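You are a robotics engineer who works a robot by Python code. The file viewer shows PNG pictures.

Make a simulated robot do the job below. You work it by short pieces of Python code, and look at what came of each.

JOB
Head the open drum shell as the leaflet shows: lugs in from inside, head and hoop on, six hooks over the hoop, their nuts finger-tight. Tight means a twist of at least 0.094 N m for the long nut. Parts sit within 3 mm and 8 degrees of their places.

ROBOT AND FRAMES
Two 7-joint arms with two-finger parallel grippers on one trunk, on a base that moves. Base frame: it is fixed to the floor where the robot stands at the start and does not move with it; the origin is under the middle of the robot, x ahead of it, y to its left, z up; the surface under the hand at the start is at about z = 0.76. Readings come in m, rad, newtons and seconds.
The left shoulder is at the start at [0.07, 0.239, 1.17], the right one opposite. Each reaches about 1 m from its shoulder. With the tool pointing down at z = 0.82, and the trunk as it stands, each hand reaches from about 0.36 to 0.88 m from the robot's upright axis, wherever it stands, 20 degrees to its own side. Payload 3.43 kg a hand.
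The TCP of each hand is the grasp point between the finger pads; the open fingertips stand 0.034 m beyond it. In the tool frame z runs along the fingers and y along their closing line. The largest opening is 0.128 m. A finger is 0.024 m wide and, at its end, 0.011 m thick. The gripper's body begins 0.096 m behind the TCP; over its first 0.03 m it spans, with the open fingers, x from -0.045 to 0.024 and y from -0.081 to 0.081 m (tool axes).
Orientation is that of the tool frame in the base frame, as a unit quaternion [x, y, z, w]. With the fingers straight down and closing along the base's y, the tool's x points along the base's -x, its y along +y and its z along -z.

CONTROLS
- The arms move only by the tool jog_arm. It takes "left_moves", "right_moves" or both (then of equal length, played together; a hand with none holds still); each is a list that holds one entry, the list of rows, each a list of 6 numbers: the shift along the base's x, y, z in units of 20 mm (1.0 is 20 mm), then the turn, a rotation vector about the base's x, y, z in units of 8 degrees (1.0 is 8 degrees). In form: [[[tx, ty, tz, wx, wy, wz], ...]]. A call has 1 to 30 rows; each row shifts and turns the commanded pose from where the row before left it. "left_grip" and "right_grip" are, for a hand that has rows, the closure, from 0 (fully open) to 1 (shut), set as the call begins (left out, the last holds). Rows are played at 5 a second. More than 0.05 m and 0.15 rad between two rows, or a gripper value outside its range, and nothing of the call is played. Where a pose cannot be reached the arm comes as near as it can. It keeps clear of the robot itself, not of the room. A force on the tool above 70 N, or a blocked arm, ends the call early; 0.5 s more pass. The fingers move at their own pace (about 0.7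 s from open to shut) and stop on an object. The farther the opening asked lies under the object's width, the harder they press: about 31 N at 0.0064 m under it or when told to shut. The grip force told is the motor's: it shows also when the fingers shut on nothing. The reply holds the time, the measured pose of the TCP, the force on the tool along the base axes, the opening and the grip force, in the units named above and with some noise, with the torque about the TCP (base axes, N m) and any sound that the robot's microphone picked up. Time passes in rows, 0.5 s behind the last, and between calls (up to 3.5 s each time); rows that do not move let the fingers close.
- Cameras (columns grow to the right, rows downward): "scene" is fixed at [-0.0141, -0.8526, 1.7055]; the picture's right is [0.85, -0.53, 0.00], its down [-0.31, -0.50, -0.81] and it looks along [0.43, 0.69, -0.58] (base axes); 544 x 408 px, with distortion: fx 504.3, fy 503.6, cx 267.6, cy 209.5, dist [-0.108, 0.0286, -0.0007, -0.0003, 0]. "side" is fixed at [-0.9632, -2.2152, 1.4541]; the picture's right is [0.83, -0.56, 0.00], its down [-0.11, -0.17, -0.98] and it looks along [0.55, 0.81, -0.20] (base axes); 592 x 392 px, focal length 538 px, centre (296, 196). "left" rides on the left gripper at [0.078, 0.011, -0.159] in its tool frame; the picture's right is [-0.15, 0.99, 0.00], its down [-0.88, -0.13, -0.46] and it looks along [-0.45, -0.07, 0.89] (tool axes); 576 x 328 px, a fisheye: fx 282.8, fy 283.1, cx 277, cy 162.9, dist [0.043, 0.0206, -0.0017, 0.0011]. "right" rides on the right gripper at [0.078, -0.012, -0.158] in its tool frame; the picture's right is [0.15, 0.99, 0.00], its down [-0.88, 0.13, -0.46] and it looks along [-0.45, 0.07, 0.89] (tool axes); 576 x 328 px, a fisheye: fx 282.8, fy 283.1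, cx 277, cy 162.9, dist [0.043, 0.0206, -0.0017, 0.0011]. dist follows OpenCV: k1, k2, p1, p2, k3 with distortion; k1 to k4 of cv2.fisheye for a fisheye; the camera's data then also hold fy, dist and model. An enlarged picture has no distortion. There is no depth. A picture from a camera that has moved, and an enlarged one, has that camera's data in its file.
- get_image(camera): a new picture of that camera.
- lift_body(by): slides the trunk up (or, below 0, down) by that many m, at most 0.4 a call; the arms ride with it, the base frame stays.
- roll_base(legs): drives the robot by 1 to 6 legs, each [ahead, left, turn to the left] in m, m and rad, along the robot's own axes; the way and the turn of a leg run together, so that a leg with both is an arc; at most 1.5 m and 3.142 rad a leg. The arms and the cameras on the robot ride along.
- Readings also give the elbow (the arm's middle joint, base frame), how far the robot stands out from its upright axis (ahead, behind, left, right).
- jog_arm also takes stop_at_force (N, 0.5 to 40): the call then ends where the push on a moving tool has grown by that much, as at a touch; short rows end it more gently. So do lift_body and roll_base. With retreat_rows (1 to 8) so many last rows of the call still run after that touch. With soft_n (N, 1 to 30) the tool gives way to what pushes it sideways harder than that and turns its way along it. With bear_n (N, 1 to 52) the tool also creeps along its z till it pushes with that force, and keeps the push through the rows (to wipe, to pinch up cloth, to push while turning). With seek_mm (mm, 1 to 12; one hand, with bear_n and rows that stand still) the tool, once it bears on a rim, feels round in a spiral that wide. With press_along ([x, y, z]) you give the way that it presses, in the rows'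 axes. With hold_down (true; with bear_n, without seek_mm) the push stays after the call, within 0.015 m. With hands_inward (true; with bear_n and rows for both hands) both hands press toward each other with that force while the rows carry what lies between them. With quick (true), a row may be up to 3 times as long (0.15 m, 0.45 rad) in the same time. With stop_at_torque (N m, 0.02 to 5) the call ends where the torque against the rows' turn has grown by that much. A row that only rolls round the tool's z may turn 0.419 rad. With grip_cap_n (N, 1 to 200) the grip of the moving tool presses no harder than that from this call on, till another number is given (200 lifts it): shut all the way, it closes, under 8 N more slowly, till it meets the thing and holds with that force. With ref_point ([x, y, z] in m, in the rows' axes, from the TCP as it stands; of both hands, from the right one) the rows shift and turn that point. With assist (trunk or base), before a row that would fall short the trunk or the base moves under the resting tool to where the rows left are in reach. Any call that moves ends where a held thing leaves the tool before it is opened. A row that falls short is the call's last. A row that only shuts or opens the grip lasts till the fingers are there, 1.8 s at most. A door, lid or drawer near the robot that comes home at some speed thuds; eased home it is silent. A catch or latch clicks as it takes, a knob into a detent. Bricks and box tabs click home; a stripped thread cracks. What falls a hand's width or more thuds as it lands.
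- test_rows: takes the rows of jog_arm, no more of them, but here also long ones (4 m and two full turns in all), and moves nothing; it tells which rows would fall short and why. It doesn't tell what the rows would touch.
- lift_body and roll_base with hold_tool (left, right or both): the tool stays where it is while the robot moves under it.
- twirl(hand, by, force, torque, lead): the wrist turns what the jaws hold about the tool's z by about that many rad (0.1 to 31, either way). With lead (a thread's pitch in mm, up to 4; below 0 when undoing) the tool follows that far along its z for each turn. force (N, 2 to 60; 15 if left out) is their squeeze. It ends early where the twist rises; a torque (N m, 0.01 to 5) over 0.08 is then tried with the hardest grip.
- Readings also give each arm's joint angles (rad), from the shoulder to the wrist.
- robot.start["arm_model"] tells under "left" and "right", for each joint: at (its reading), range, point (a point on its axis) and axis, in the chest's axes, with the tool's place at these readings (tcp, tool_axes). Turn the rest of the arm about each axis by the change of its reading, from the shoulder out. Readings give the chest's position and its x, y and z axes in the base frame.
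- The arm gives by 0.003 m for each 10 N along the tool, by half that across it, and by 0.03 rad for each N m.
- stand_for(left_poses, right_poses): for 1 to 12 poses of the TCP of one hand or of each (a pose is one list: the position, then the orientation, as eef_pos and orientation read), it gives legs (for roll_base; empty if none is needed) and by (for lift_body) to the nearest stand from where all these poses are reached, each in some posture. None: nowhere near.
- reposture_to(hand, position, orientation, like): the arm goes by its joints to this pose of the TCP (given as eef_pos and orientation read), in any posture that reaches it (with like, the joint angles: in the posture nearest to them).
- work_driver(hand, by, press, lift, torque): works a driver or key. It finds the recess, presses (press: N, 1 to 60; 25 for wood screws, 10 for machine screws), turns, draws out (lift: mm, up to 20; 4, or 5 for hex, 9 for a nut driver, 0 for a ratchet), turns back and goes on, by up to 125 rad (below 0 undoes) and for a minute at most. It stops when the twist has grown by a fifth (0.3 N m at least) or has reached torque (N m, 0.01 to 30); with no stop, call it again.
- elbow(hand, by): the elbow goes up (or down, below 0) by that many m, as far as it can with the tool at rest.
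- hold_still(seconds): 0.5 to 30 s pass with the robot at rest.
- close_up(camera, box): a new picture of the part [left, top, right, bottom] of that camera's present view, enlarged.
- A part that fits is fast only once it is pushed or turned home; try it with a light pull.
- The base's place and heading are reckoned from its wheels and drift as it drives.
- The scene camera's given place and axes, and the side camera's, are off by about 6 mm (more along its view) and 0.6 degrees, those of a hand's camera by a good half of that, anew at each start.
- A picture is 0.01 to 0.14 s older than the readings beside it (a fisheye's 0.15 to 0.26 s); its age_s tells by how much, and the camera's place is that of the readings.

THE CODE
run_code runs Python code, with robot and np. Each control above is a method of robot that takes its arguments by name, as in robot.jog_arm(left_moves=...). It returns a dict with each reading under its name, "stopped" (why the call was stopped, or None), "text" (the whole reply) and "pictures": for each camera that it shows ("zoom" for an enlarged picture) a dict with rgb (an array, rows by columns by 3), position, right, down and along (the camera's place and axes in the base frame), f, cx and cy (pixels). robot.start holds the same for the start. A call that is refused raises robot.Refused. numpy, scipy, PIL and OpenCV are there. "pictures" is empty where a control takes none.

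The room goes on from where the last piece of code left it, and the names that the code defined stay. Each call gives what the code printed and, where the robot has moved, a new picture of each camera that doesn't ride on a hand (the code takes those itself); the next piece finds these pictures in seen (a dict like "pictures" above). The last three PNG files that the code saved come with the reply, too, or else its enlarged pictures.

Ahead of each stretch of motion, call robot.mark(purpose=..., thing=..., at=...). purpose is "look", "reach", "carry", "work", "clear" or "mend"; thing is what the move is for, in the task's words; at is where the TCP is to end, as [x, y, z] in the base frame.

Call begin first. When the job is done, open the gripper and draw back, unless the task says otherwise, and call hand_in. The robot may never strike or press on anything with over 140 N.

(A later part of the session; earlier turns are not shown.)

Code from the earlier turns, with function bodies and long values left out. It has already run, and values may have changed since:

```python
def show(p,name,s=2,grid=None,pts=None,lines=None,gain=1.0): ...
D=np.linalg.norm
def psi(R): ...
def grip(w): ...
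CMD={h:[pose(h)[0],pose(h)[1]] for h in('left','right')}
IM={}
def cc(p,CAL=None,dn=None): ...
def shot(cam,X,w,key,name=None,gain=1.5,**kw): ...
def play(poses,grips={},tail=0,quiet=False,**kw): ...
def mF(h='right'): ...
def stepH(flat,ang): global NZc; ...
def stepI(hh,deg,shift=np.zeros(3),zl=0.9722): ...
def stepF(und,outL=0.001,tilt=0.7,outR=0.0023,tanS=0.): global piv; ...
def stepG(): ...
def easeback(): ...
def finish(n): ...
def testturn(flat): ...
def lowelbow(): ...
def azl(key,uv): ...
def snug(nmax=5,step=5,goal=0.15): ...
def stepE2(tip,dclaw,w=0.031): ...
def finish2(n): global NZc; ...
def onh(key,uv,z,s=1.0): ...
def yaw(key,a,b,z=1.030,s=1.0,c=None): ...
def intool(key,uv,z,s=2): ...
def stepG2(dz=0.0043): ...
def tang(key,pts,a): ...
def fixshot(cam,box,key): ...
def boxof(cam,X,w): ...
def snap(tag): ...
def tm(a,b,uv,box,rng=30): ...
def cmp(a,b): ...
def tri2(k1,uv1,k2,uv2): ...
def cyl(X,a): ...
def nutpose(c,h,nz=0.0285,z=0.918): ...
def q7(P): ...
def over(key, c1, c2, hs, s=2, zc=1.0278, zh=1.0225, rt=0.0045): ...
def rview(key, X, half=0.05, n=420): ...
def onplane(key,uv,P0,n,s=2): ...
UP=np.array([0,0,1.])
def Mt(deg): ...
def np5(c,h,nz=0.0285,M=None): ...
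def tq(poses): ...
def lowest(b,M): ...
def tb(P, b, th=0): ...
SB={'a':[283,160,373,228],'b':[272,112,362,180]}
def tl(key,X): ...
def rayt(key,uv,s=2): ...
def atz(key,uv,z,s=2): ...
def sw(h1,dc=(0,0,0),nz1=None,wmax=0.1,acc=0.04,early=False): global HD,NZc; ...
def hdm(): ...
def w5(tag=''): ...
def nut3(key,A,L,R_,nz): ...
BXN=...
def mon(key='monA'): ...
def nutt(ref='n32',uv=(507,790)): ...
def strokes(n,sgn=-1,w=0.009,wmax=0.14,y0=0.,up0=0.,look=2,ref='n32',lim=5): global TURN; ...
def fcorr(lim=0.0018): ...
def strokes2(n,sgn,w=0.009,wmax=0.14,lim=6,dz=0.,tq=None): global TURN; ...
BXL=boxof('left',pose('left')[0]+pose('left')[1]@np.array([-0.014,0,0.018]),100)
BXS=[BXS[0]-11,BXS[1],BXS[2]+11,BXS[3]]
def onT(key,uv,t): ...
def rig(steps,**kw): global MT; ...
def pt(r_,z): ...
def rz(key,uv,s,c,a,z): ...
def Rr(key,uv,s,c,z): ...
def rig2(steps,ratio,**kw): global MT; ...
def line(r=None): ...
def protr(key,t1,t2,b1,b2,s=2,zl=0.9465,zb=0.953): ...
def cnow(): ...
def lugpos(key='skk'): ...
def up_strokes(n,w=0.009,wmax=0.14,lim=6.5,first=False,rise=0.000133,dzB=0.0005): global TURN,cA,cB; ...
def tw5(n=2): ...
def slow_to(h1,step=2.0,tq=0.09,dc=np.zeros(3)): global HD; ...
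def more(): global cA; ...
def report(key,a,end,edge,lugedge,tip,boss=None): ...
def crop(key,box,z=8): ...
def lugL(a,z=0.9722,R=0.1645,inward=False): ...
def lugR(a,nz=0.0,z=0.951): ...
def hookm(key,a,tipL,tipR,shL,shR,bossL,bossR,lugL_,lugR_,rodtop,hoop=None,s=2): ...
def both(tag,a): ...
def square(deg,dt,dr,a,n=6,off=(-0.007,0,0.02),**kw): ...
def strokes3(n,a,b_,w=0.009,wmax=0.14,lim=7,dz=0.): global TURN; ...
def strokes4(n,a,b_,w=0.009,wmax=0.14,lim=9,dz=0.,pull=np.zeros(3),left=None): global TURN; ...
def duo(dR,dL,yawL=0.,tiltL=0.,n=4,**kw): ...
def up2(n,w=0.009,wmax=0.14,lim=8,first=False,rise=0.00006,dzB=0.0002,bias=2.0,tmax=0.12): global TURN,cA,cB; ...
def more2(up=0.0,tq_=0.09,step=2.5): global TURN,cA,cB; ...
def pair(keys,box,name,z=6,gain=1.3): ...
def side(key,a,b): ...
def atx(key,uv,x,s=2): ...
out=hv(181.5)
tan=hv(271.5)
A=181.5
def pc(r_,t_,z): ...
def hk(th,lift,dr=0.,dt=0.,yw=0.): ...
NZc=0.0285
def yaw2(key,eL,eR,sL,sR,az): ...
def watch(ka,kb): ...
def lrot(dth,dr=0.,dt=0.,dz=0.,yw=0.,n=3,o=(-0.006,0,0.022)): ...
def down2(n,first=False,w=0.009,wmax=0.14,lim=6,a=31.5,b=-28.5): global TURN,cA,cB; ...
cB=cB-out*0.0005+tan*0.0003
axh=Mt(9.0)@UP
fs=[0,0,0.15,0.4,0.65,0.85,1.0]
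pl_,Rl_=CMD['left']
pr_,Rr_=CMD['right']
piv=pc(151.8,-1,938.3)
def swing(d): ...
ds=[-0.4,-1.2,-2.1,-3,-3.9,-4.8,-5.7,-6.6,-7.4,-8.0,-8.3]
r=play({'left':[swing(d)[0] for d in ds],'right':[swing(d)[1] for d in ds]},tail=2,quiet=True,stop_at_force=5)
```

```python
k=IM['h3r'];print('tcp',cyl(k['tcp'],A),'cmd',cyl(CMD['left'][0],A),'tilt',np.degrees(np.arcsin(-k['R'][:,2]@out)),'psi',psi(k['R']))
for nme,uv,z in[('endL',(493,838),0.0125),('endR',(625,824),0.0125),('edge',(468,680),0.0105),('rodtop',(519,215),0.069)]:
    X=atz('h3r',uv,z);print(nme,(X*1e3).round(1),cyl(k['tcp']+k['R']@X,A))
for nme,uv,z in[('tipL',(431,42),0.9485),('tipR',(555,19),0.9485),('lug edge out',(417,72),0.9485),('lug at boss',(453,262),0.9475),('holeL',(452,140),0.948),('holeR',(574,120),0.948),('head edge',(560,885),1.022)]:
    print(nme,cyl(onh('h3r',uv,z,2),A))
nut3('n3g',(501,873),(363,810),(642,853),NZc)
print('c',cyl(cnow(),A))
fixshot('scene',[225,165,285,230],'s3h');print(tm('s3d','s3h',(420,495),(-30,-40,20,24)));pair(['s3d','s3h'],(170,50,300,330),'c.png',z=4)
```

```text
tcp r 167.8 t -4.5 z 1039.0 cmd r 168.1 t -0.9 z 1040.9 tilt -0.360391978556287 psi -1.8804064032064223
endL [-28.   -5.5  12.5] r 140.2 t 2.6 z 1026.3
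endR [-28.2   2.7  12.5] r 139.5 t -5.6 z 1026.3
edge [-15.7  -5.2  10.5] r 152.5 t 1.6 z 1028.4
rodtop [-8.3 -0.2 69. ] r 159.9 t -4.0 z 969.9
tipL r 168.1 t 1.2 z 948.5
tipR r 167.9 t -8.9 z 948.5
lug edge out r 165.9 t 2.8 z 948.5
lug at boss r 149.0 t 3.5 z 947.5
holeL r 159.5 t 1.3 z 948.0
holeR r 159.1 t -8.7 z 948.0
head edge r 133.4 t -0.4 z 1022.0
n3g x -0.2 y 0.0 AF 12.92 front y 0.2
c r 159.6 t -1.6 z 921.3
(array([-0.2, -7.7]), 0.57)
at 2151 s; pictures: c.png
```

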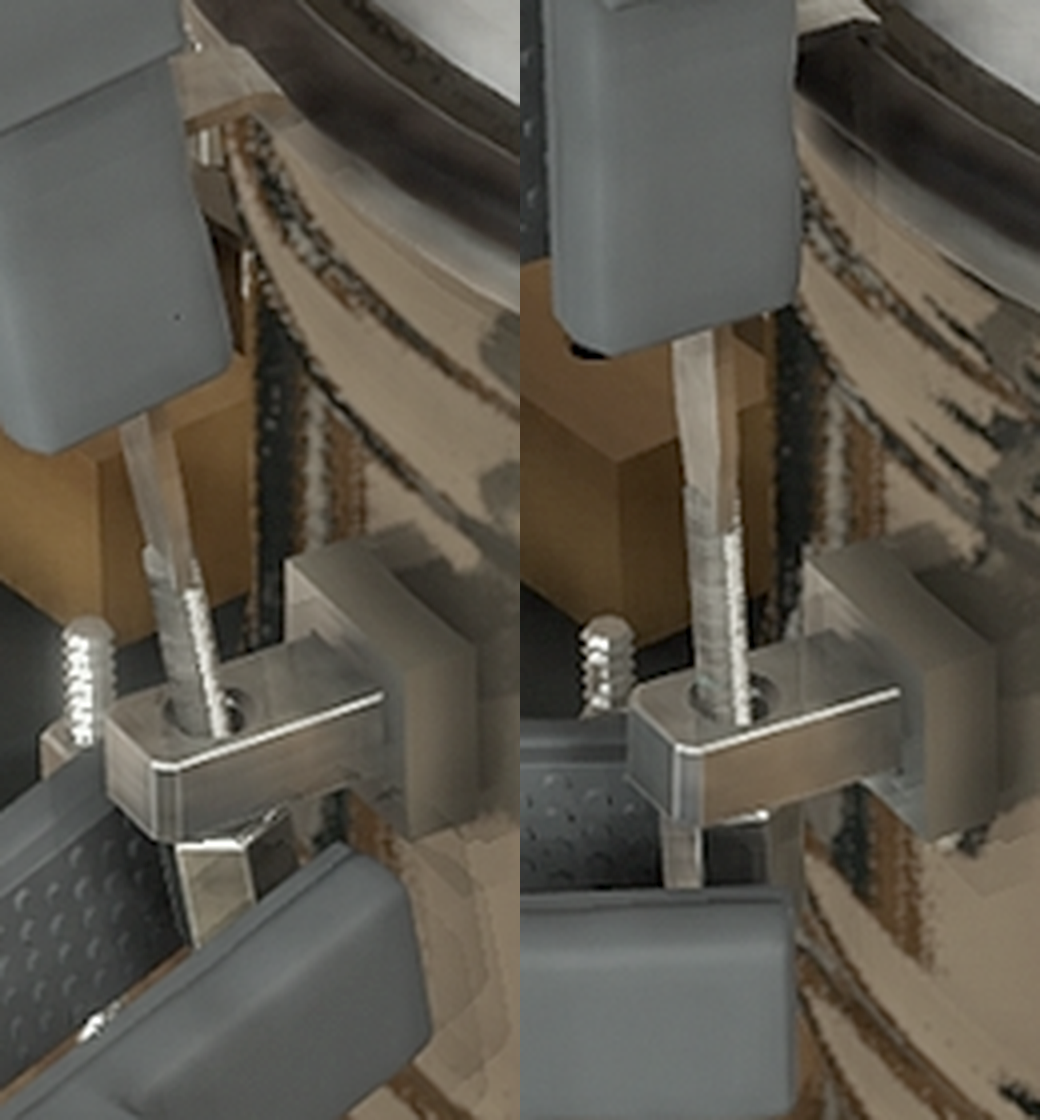

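```python
pl_,Rl_=CMD['left'];foot=pc(160,-1,938)
def seatp(f):
    Q=Mt(-0.75*min(1,f*1.6));return (foot+Q@(pl_-foot)-UP*0.0031*f+out*0.0002*f,Q@Rl_)
MT=np.eye(3);cA=cnow();cB=cA+out*0.0003-tan*0.0012;HA,HB=-28.5,31.5;NZc=0.027
robot.mark(purpose='mend',thing='nut of hook 3, to tighten it',at=list(map(float,np5(cB,HB,NZc,MT)[0])))
r=play({'left':[seatp(f) for f in(0.2,0.5,0.8,1)],'right':[np5(cA,HA,0.0285-0.0015*f,MT) for f in(0.3,0.6,1,1)]},{'right':grip(0.019)},tail=1,quiet=True);w5('seat');line()
if D(mF('left'))<5:
    print(up2(3,first=True,rise=0.00002))
fixshot('left',BXL,'h3s');pair(['h3r','h3s'],(180,0,340,460),'b.png',z=2,gain=1.5)
fixshot('right',BXN,'n3h');show(cc(IM['n3h']),'a.png',s=1.5,gain=1.5)
fixshot('scene',[225,165,285,230],'s3i');print(tm('s3d','s3i',(420,495),(-30,-40,20,24)));pair(['s3h','s3i'],(170,30,300,330),'c.png',z=4)
```

```text
seat t 2152 hd -28.3 Fr o -0.2 t 1.3 z -0.2 Tz 0.05 roll -0.00 pit 0.01| Fl o 0.2 t 0.3 z 1.1 Tl -0.01| w 0.0185 wl 0.0094 err [-0.2  1.3 -2.3] [-0.1  0.1  0.2] J567 [-1.419, -1.658, -1.967] 
sum out 0.0 tan 1.6 z 0.9 | M 0.049 -> at claw 0.4, at lug -0.4
-944 t 2155 hd 31.5 Fr o -1.5 t 0.1 z 2.2 Tz -0.02 roll -0.01 pit -0.02| Fl o 0.9 t -0.7 z 3.6 Tl 0.01| w 0.0127 wl 0.0094 err [ 1.3 -0.9 -2. ] [-0.1 -0.1  0. ] J567 [-1.108, -0.717, -1.468] 
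-884 t 2161 hd 31.3 Fr o -0.3 t 1.1 z 2.2 Tz 0.01 roll -0.03 pit 0.10| Fl o 1.1 t -1.5 z 1.0 Tl 0.09| w 0.0124 wl 0.0094 err [-0.1 -1.  -0.2] [-0.3 -0.2 -0.2] J567 [-1.107, -0.724, -1.471] 
-824 t 2167 hd 31.3 Fr o -1.7 t 0.2 z 4.0 Tz -0.01 roll 0.02 pit 0.13| Fl o 0.9 t -1.9 z 2.2 Tl 0.03| w 0.0124 wl 0.0094 err [-0.2  0.7 -0.5] [-0.5 -0.3 -0.2] J567 [-1.108, -0.728, -1.473] 
True
(array([ 0.2, -8.8]), 0.76)
at 2167 s; pictures: scene, side, b.png, a.png, c.png
```

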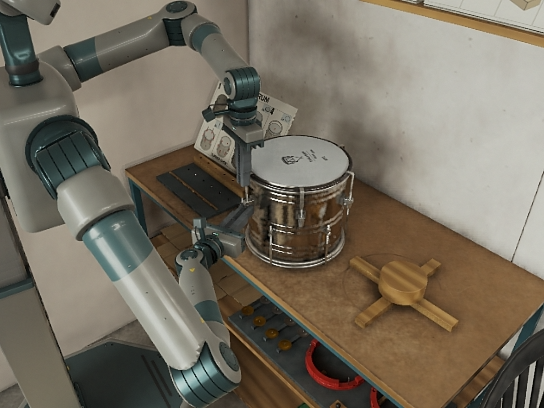

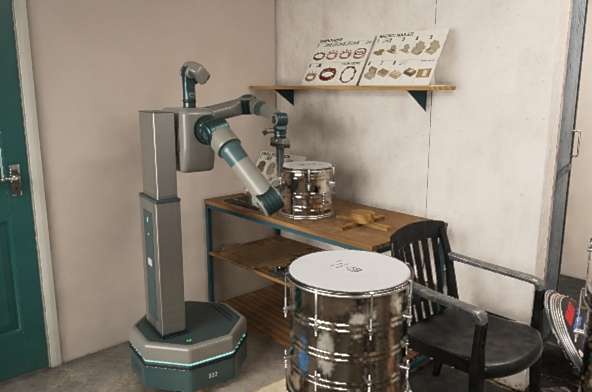

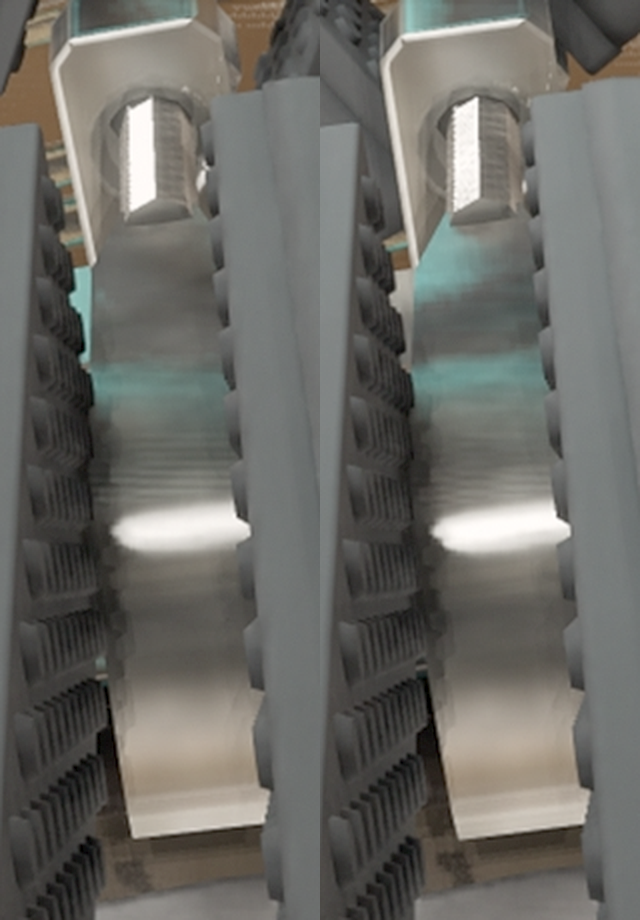

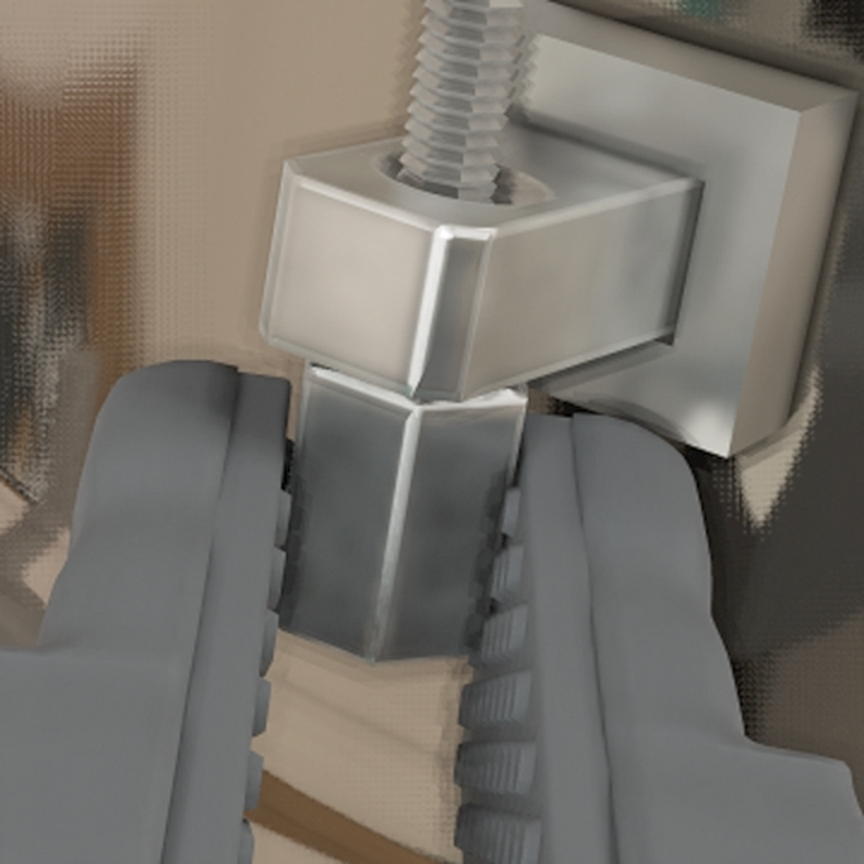

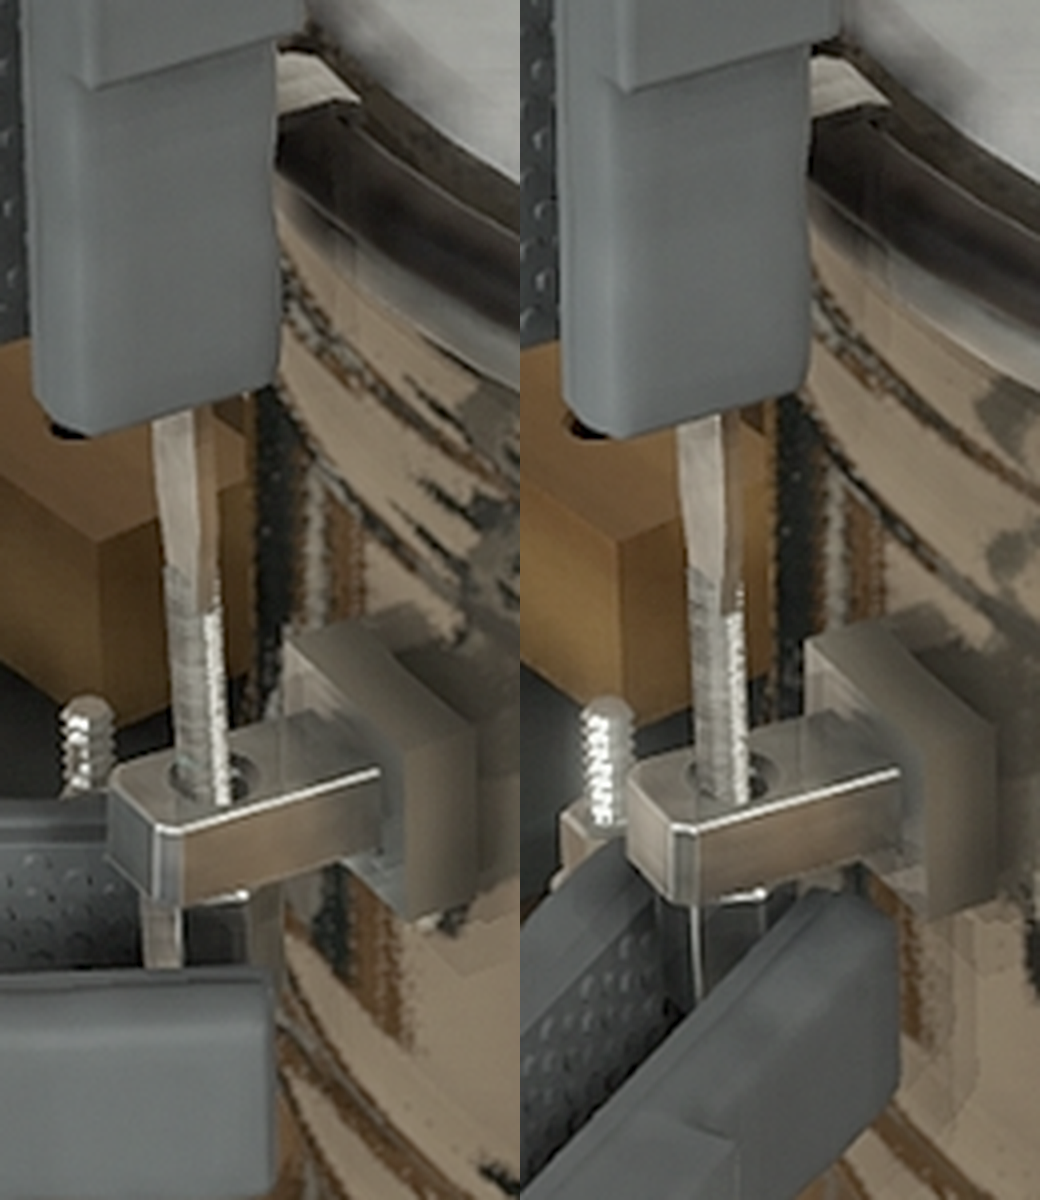

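```python
fixshot('scene',[238,164,260,181],'s3j')
def cropk(key,box,z): return crop(key,box,z)
pair(['s3e','s3j'],(250,160,380,280),'a.png',z=5,gain=1.6)
fixshot('scene',BXS,'s3k');pair(['sk8','s4a','s3k'],(260,95,330,150),'b.png',z=7,gain=1.6)
fixshot('left',BXL,'h3s');pair(['q6j','h3s'],(200,300,340,480),'c.png',z=4,gain=1.5)
line()
```

```text
sum out -0.7 tan -1.7 z 6.2 | M 0.093 -> at claw -0.0, at lug -0.7
at 2167 s; pictures: a.png, b.png, c.png
```

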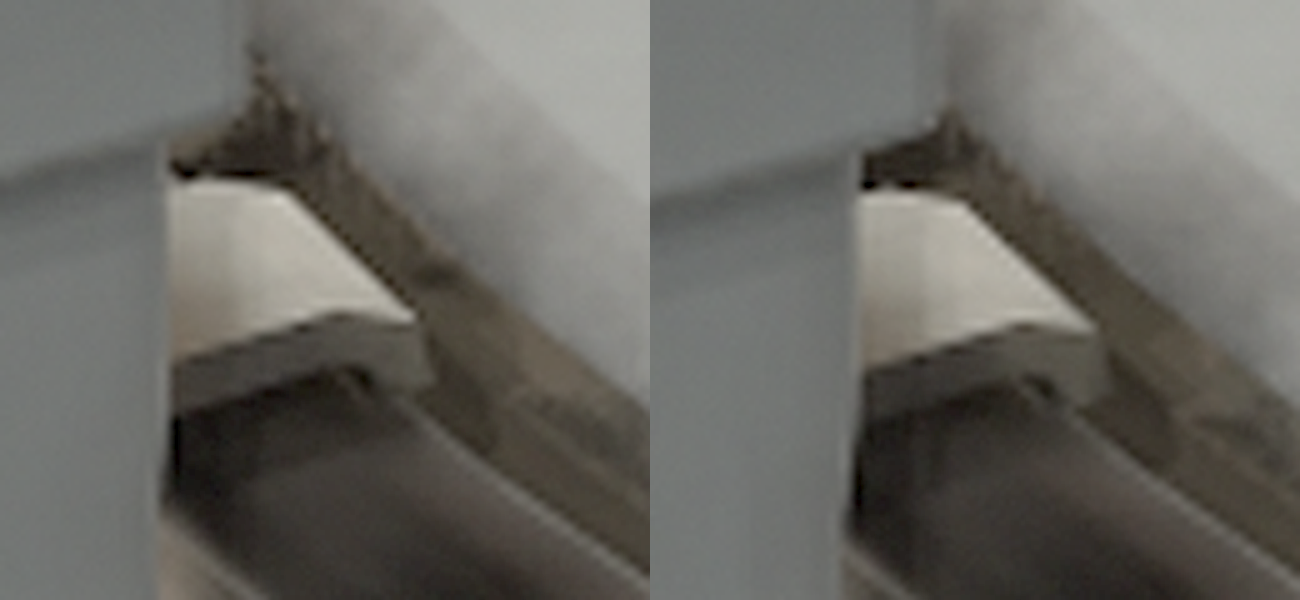

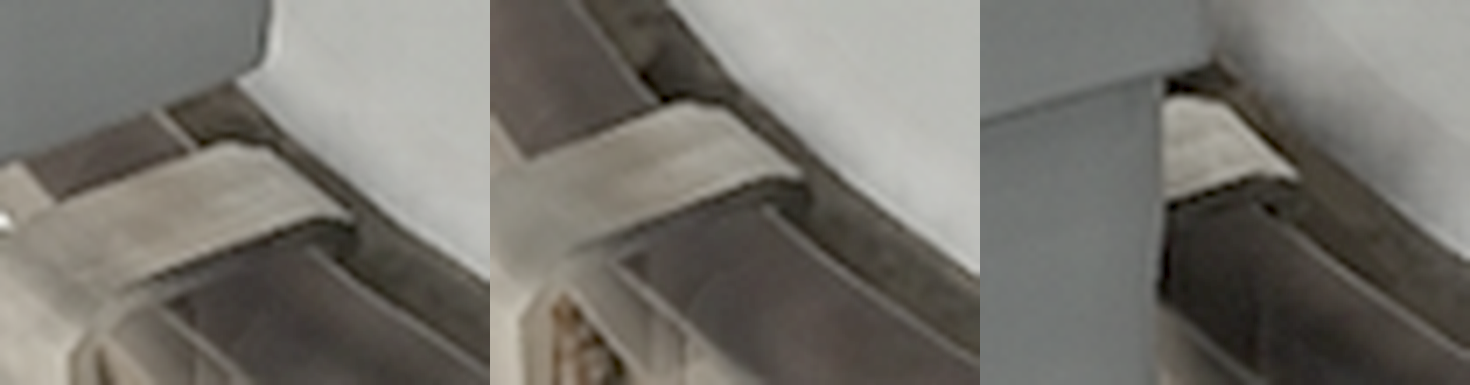

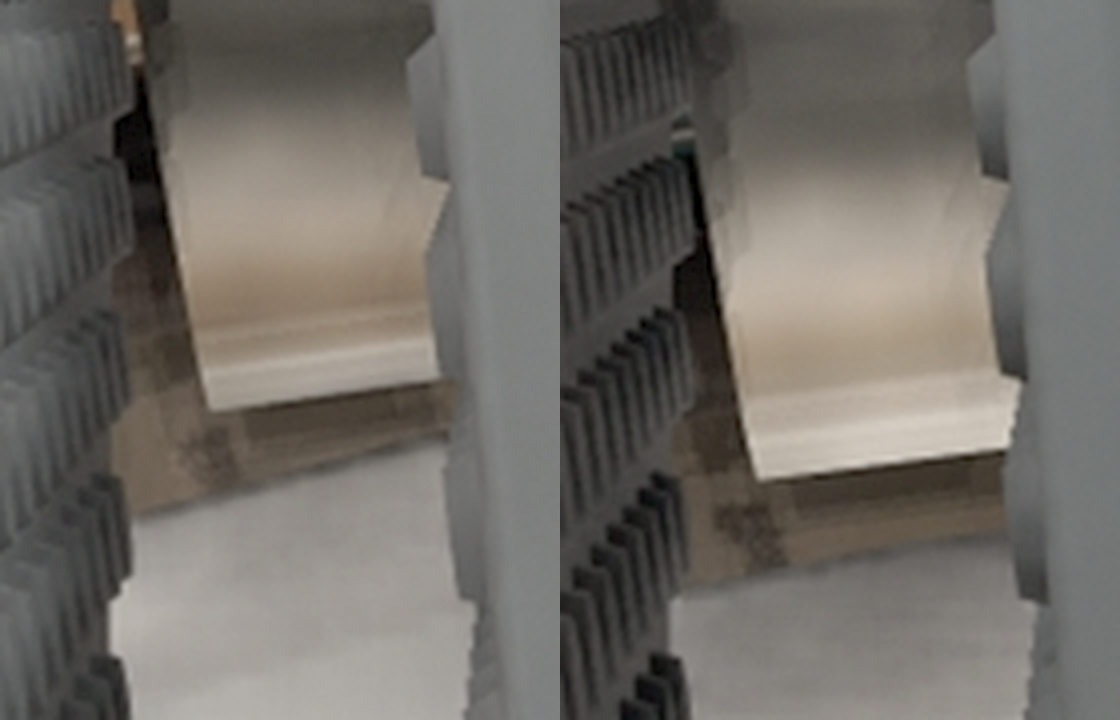

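```python
pl_,Rl_=CMD['left']
P=[tuple(CMD['right'])]+sw(HA,dc=cA-cnow(),wmax=0.14,acc=0.06)
PL=[(foot+Mt(-0.55*f)@(pl_-foot)-tan*0.0002*f,Mt(-0.55*f)@Rl_) for f in np.minimum(1,np.arange(len(P))/5)]
r=play({'left':PL,'right':P},{'right':grip(0.020)},quiet=True);w5('back')
print(up2(6,first=True,rise=0.00002,dzB=0.0008));line()
fixshot('left',BXL,'h3t');pair(['h3s','h3t'],(180,0,340,460),'b.png',z=2,gain=1.5)
fixshot('right',BXN,'n3h');show(cc(IM['n3h']),'a.png',s=1.5,gain=1.5)
fixshot('scene',[225,165,285,230],'s3l');print(tm('s3i','s3l',(420,490),(-30,-40,20,24)));pair(['s3i','s3l'],(170,30,300,330),'c.png',z=4)
fixshot('scene',SB['a'],'mA1');fixshot('scene',SB['b'],'mB1');watch('mA1','mB1')
```

```text
back t 2170 hd -28.3 Fr o 0.9 t -0.1 z 0.4 Tz -0.01 roll 0.00 pit -0.00| Fl o 0.7 t 0.9 z 2.0 Tl -0.02| w 0.0196 wl 0.0094 err [-1.3  0.5  0.3] [-0.3  0.2  0.2] J567 [-1.417, -1.656, -1.969] 
-764 t 2173 hd 31.3 Fr o -1.9 t 0.6 z 1.0 Tz -0.02 roll 0.05 pit -0.03| Fl o 1.6 t -0.5 z 1.2 Tl -0.01| w 0.0125 wl 0.0094 err [ 0.  -1.  -2.9] [-0.2  0.1 -0.2] J567 [-1.105, -0.731, -1.466] 
-704 t 2179 hd 31.2 Fr o -3.0 t 3.2 z 1.7 Tz -0.02 roll 0.14 pit 0.17| Fl o 1.6 t -1.7 z 1.4 Tl 0.01| w 0.0122 wl 0.0094 err [ 0.1  1.3 -1.2] [ 0.   0.  -0.3] J567 [-1.108, -0.742, -1.463] 
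-644 t 2186 hd 31.5 Fr o 0.3 t -0.3 z -0.1 Tz 0.01 roll -0.00 pit -0.04| Fl o 0.9 t 0.5 z 1.8 Tl 0.01| w 0.0125 wl 0.0094 err [ 0.5  0.1 -1.5] [-0.2  0.   0. ] J567 [-1.108, -0.731, -1.459] 
-584 t 2192 hd 31.7 Fr o -2.8 t -0.8 z -1.1 Tz -0.00 roll -0.05 pit -0.02| Fl o 0.0 t 0.8 z 1.3 Tl -0.02| w 0.0125 wl 0.0094 err [ 1.2 -0.7 -2.4] [-0.2 -0.   0.2] J567 [-1.117, -0.735, -1.449] 
-524 t 2198 hd 31.6 Fr o -2.0 t 1.2 z -0.1 Tz 0.04 roll 0.01 pit -0.02| Fl o -0.0 t -0.1 z 0.4 Tl 0.02| w 0.0124 wl 0.0094 err [ 0.7  0.6 -2.2] [-0.3  0.   0.1] J567 [-1.108, -0.738, -1.456] 
-464 t 2204 hd 31.6 Fr o -1.2 t -0.1 z -1.7 Tz -0.02 roll -0.02 pit -0.14| Fl o 0.1 t -0.2 z 1.2 Tl -0.01| w 0.0126 wl 0.0094 err [ 1.4 -0.1 -2.7] [-0.3  0.2  0.1] J567 [-1.098, -0.738, -1.464] 
True
sum out -1.1 tan -0.3 z -0.5 | M -0.043 -> at claw -0.4, at lug -0.7
(array([ 0.8, -0.8]), 0.89)
h4 claw [ 0.1 -0.4] 0.97 | h4 lug [-2.2  0.5] 0.92 | h4 boss [-1.   0.3] 0.87 | h5 claw [ 2.3 -0.7] 0.97 | h5 lug [ 1.  -0.2] 0.92 | h5 boss [-0.3 -0. ] 0.96 | h6 claw [3.3 0.6] 0.92 | h1 claw [ 2.  -0.4] 0.99 |
at 2204 s; pictures: scene, side, b.png, a.png, c.png
```

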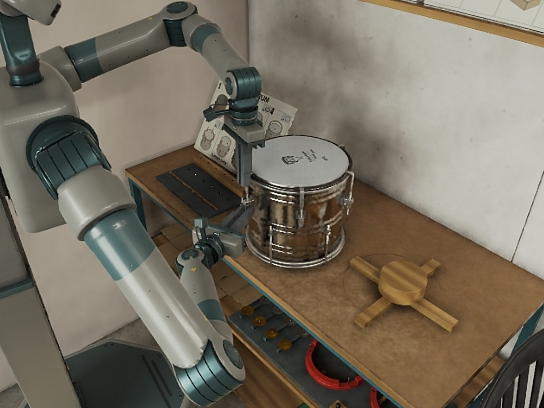

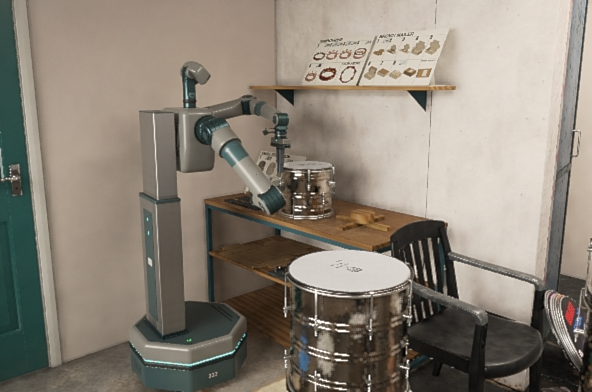

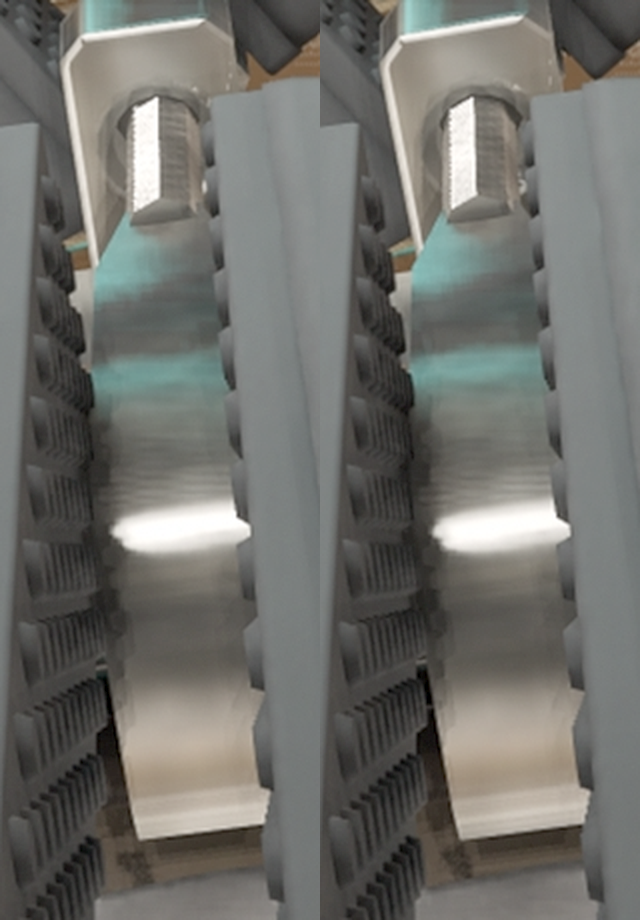

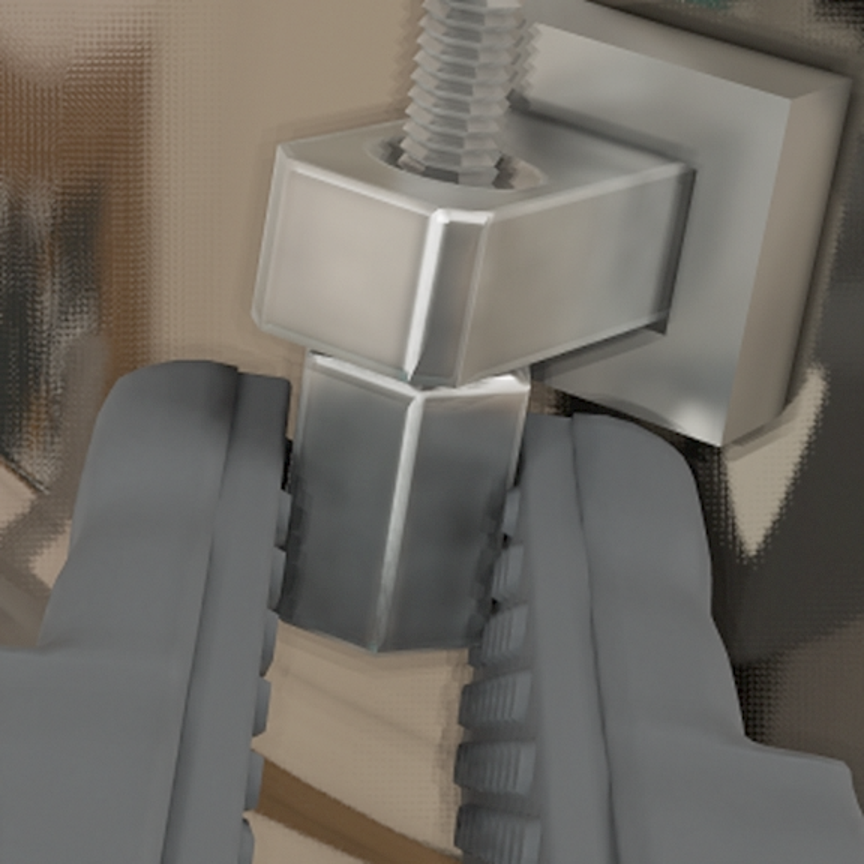

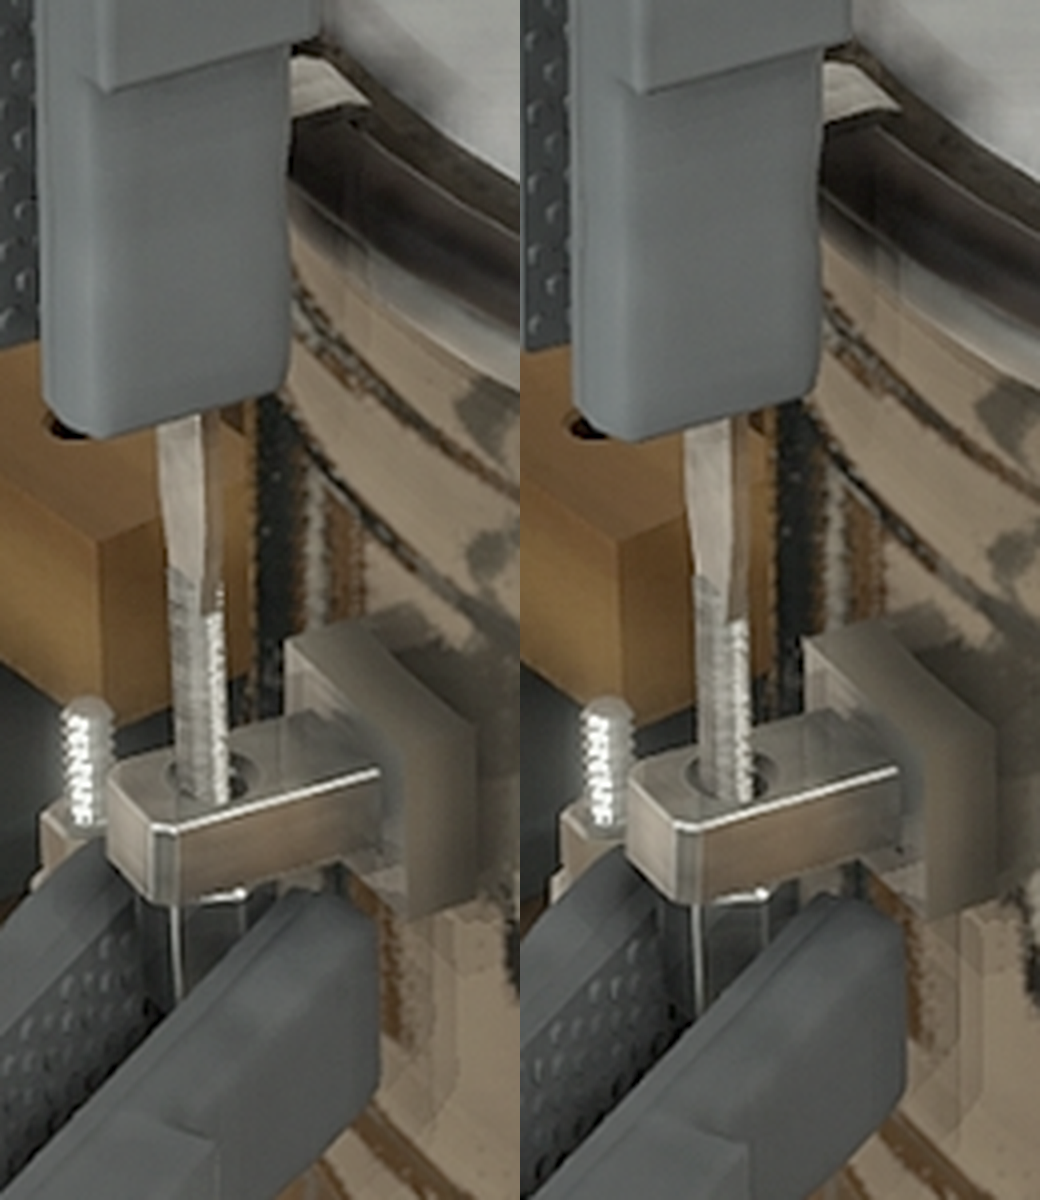

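```python
pl_,Rl_=CMD['left'];cA=cA+UP*0.0004
P=[tuple(CMD['right'])]+sw(HA,dc=cA-cnow(),nz1=0.0255,wmax=0.14,acc=0.06)
PL=[(pl_-UP*0.0004*f,Rl_) for f in np.minimum(1,np.arange(len(P))/5)]
r=play({'left':PL,'right':P},{'right':grip(0.020)},quiet=True);w5('back')
cB=cB-tan*0.0009
print(up2(5,first=True,rise=0.00002,dzB=0.0005,tmax=0.13));line()
fixshot('left',BXL,'h3u');pair(['h3t','h3u'],(180,0,340,460),'b.png',z=2,gain=1.5)
fixshot('right',BXN,'n3h');show(cc(IM['n3h']),'a.png',s=1.5,gain=1.5)
fixshot('scene',[225,165,285,230],'s3m');print(tm('s3i','s3m',(420,490),(-30,-40,20,24)));pair(['s3l','s3m'],(170,30,300,330),'c.png',z=4)
fixshot('scene',SB['a'],'mA1');fixshot('scene',SB['b'],'mB1');watch('mA1','mB1')
```

```text
back t 2208 hd -28.5 Fr o 0.7 t -0.9 z -0.2 Tz -0.02 roll -0.01 pit 0.04| Fl o -2.1 t 1.7 z 3.5 Tl -0.01| w 0.0206 wl 0.0094 err [ 1.3  0.7 -1.5] [-0.3  0.3  0. ] J567 [-1.408, -1.676, -1.967] 
-404 t 2210 hd 31.5 Fr o -1.5 t 2.6 z 1.0 Tz -0.10 roll 0.12 pit -0.14| Fl o -2.7 t -1.6 z 2.5 Tl 0.04| w 0.0125 wl 0.0094 err [ 0.5 -0.7 -2. ] [-0.4  0.3  0. ] J567 [-1.093, -0.742, -1.473] 
-344 t 2216 hd 31.3 Fr o -0.2 t 4.7 z -0.5 Tz -0.08 roll 0.12 pit -0.09| Fl o -2.6 t -1.2 z 0.2 Tl 0.03| w 0.0124 wl 0.0094 err [ 2.5 -0.7 -1.9] [-0.2 -0.  -0.2] J567 [-1.107, -0.754, -1.459] 
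-284 t 2223 hd 31.3 Fr o -4.0 t 2.5 z 0.8 Tz 0.01 roll -0.00 pit -0.01| Fl o -1.5 t -2.2 z 0.3 Tl 0.05| w 0.0128 wl 0.0094 err [ 0.4  1.  -1. ] [-0.3  0.2 -0.2] J567 [-1.096, -0.754, -1.464] 
-224 t 2229 hd 31.1 Fr o -2.7 t 4.2 z -0.3 Tz -0.04 roll -0.01 pit 0.03| Fl o -2.5 t -1.2 z -0.7 Tl 0.02| w 0.0124 wl 0.0094 err [-0.   0.8 -1.6] [-0.3  0.  -0.4] J567 [-1.105, -0.756, -1.461] 
-164 t 2236 hd 31.1 Fr o -3.3 t 3.1 z 0.1 Tz -0.08 roll 0.13 pit -0.08| Fl o -0.8 t -2.0 z 0.6 Tl 0.07| w 0.0125 wl 0.0094 err [ 2.2 -0.1 -1.6] [-0.5  0.2 -0.4] J567 [-1.1, -0.749, -1.466] 
True
sum out -4.1 tan 1.1 z 0.7 | M -0.152 -> at claw -2.0, at lug -2.1
(array([ 6.3, -2. ]), 0.88)
h4 claw [ 7.7 -0.3] 0.97 | h4 lug [5.2 0.6] 0.88 | h4 boss [6.  0.7] 0.89 | h5 claw [ 7.9 -2.2] 0.99 | h5 lug [ 6.2 -1.4] 0.91 | h5 boss [ 4.4 -1.1] 0.92 | h6 claw [ 7.4 -0. ] 0.89 | h1 claw [ 3.3 -0.3] 0.98 |
at 2236 s; pictures: scene, side, b.png, a.png, c.png
```

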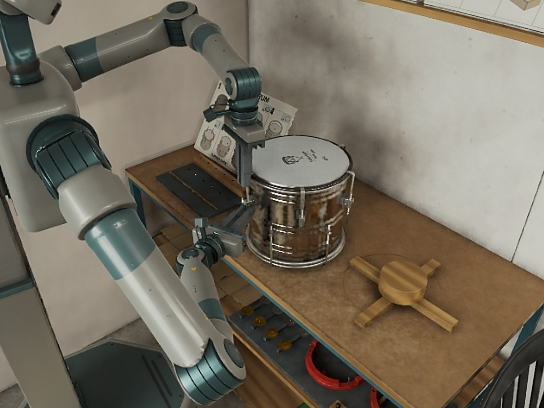

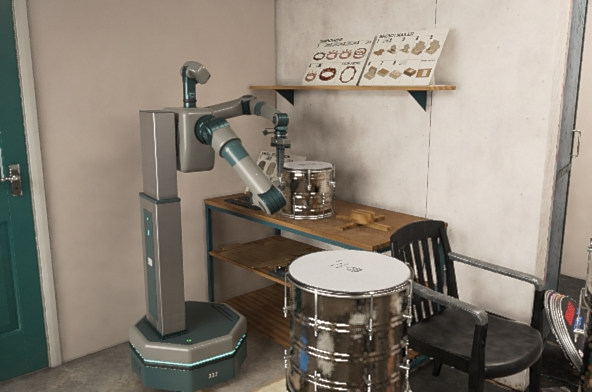

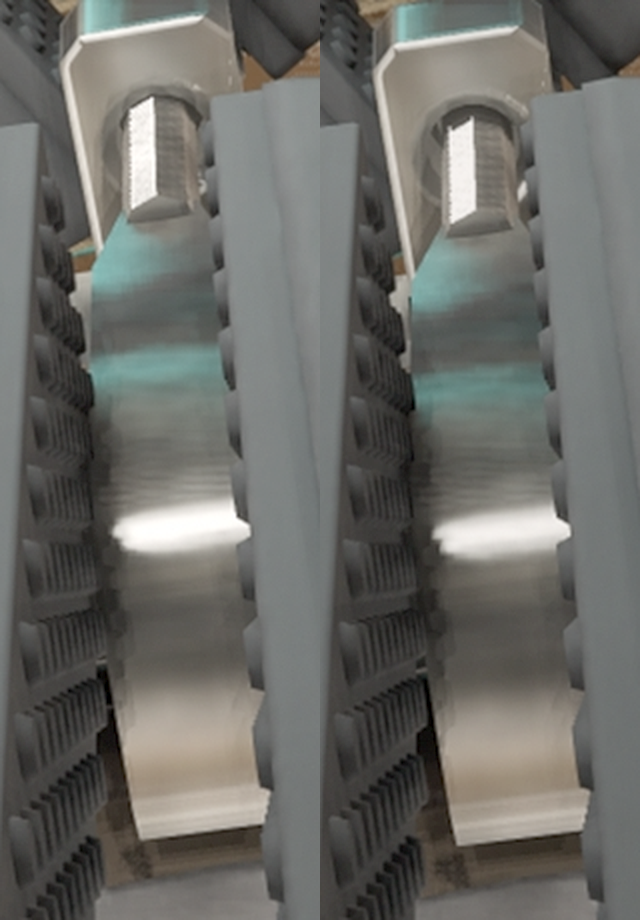

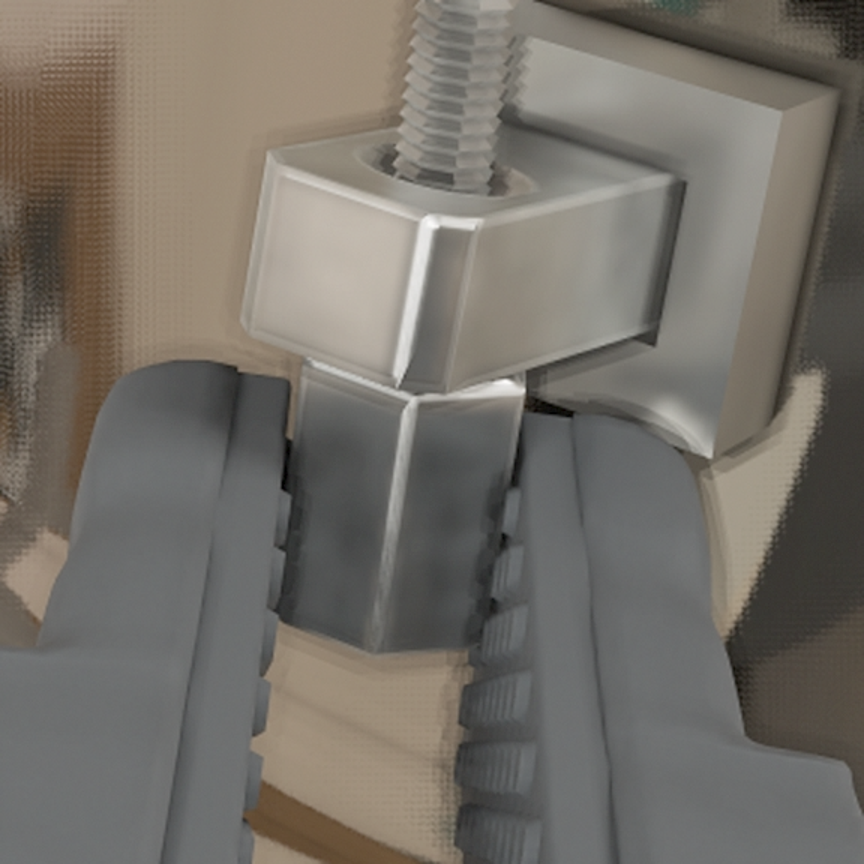

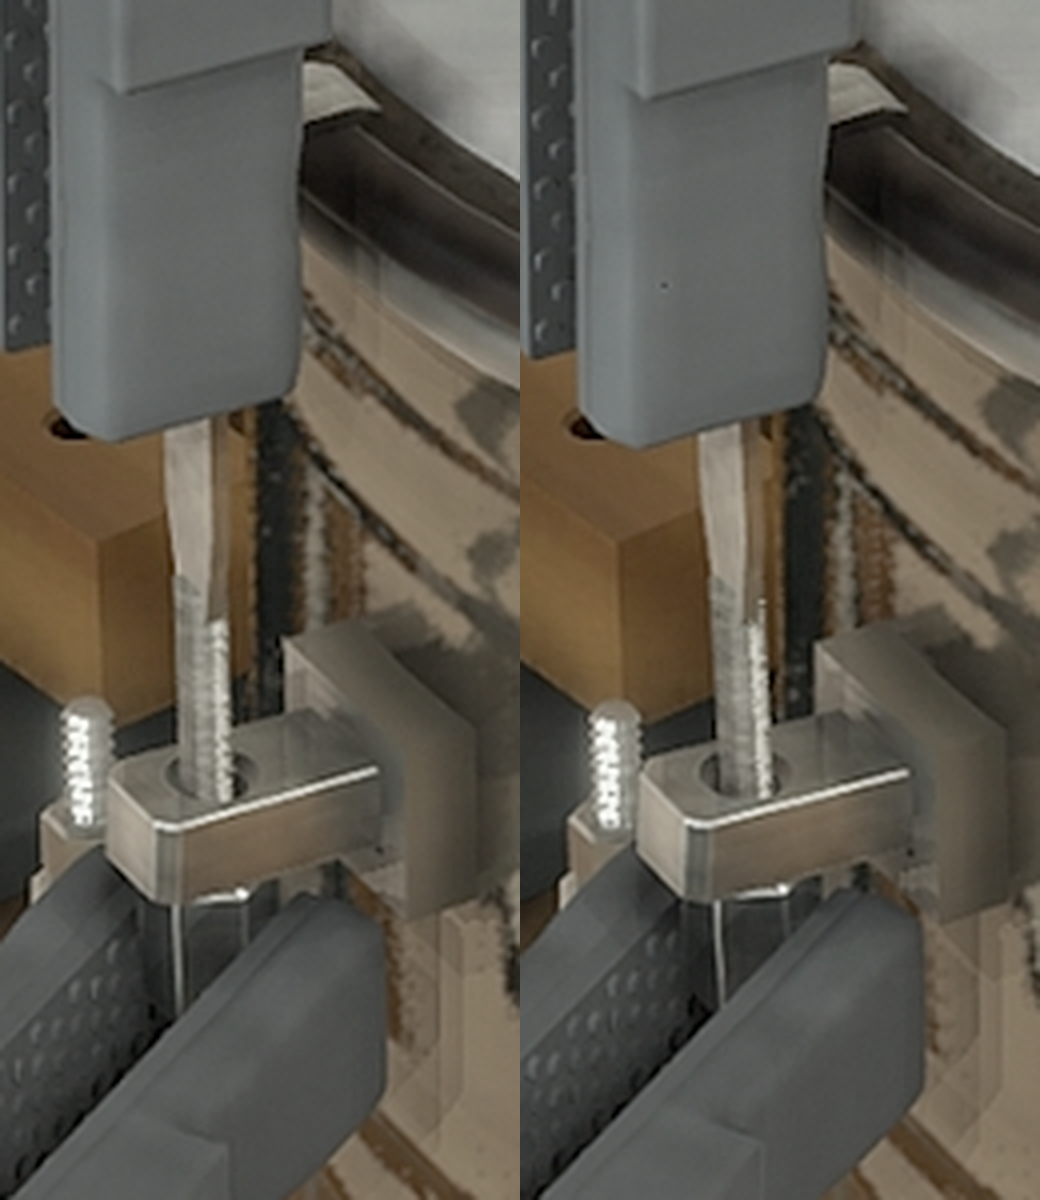

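```python
pl_,Rl_=CMD['left'];sh=-out*0.0009+tan*0.0005
cA=cA+sh+UP*0.0003;cB=cB-out*0.0004+tan*0.0006
P=[tuple(CMD['right'])]+sw(HA,dc=cA-cnow(),nz1=0.025,wmax=0.14,acc=0.06)
PL=[(pl_+(sh-out*0.0003)*f,Rl_) for f in np.minimum(1,np.arange(len(P))/5)]
r=play({'left':PL,'right':P},{'right':grip(0.020)},tail=1,quiet=True);w5('back');line()
fixshot('right',BXN,'n3i');show(cc(IM['n3i']),'a.png',s=2,gain=1.5)
print(cyl(cA,A),cyl(cB,A))
```

```text
back t 2239 hd -28.4 Fr o 0.4 t -0.2 z 0.5 Tz 0.01 roll 0.01 pit 0.02| Fl o -3.1 t 0.3 z -0.9 Tl -0.02| w 0.0194 wl 0.0094 err [0.1 1.2 0.6] [-0.4  0.2  0.1] J567 [-1.403, -1.679, -1.965] 
sum out -2.7 tan 0.1 z -0.4 | M -0.185 -> at claw -2.2, at lug -0.5
r 158.7 t -1.1 z 922.3 r 159.7 t 0.7 z 922.5
at 2239 s; pictures: scene, side, a.png
```

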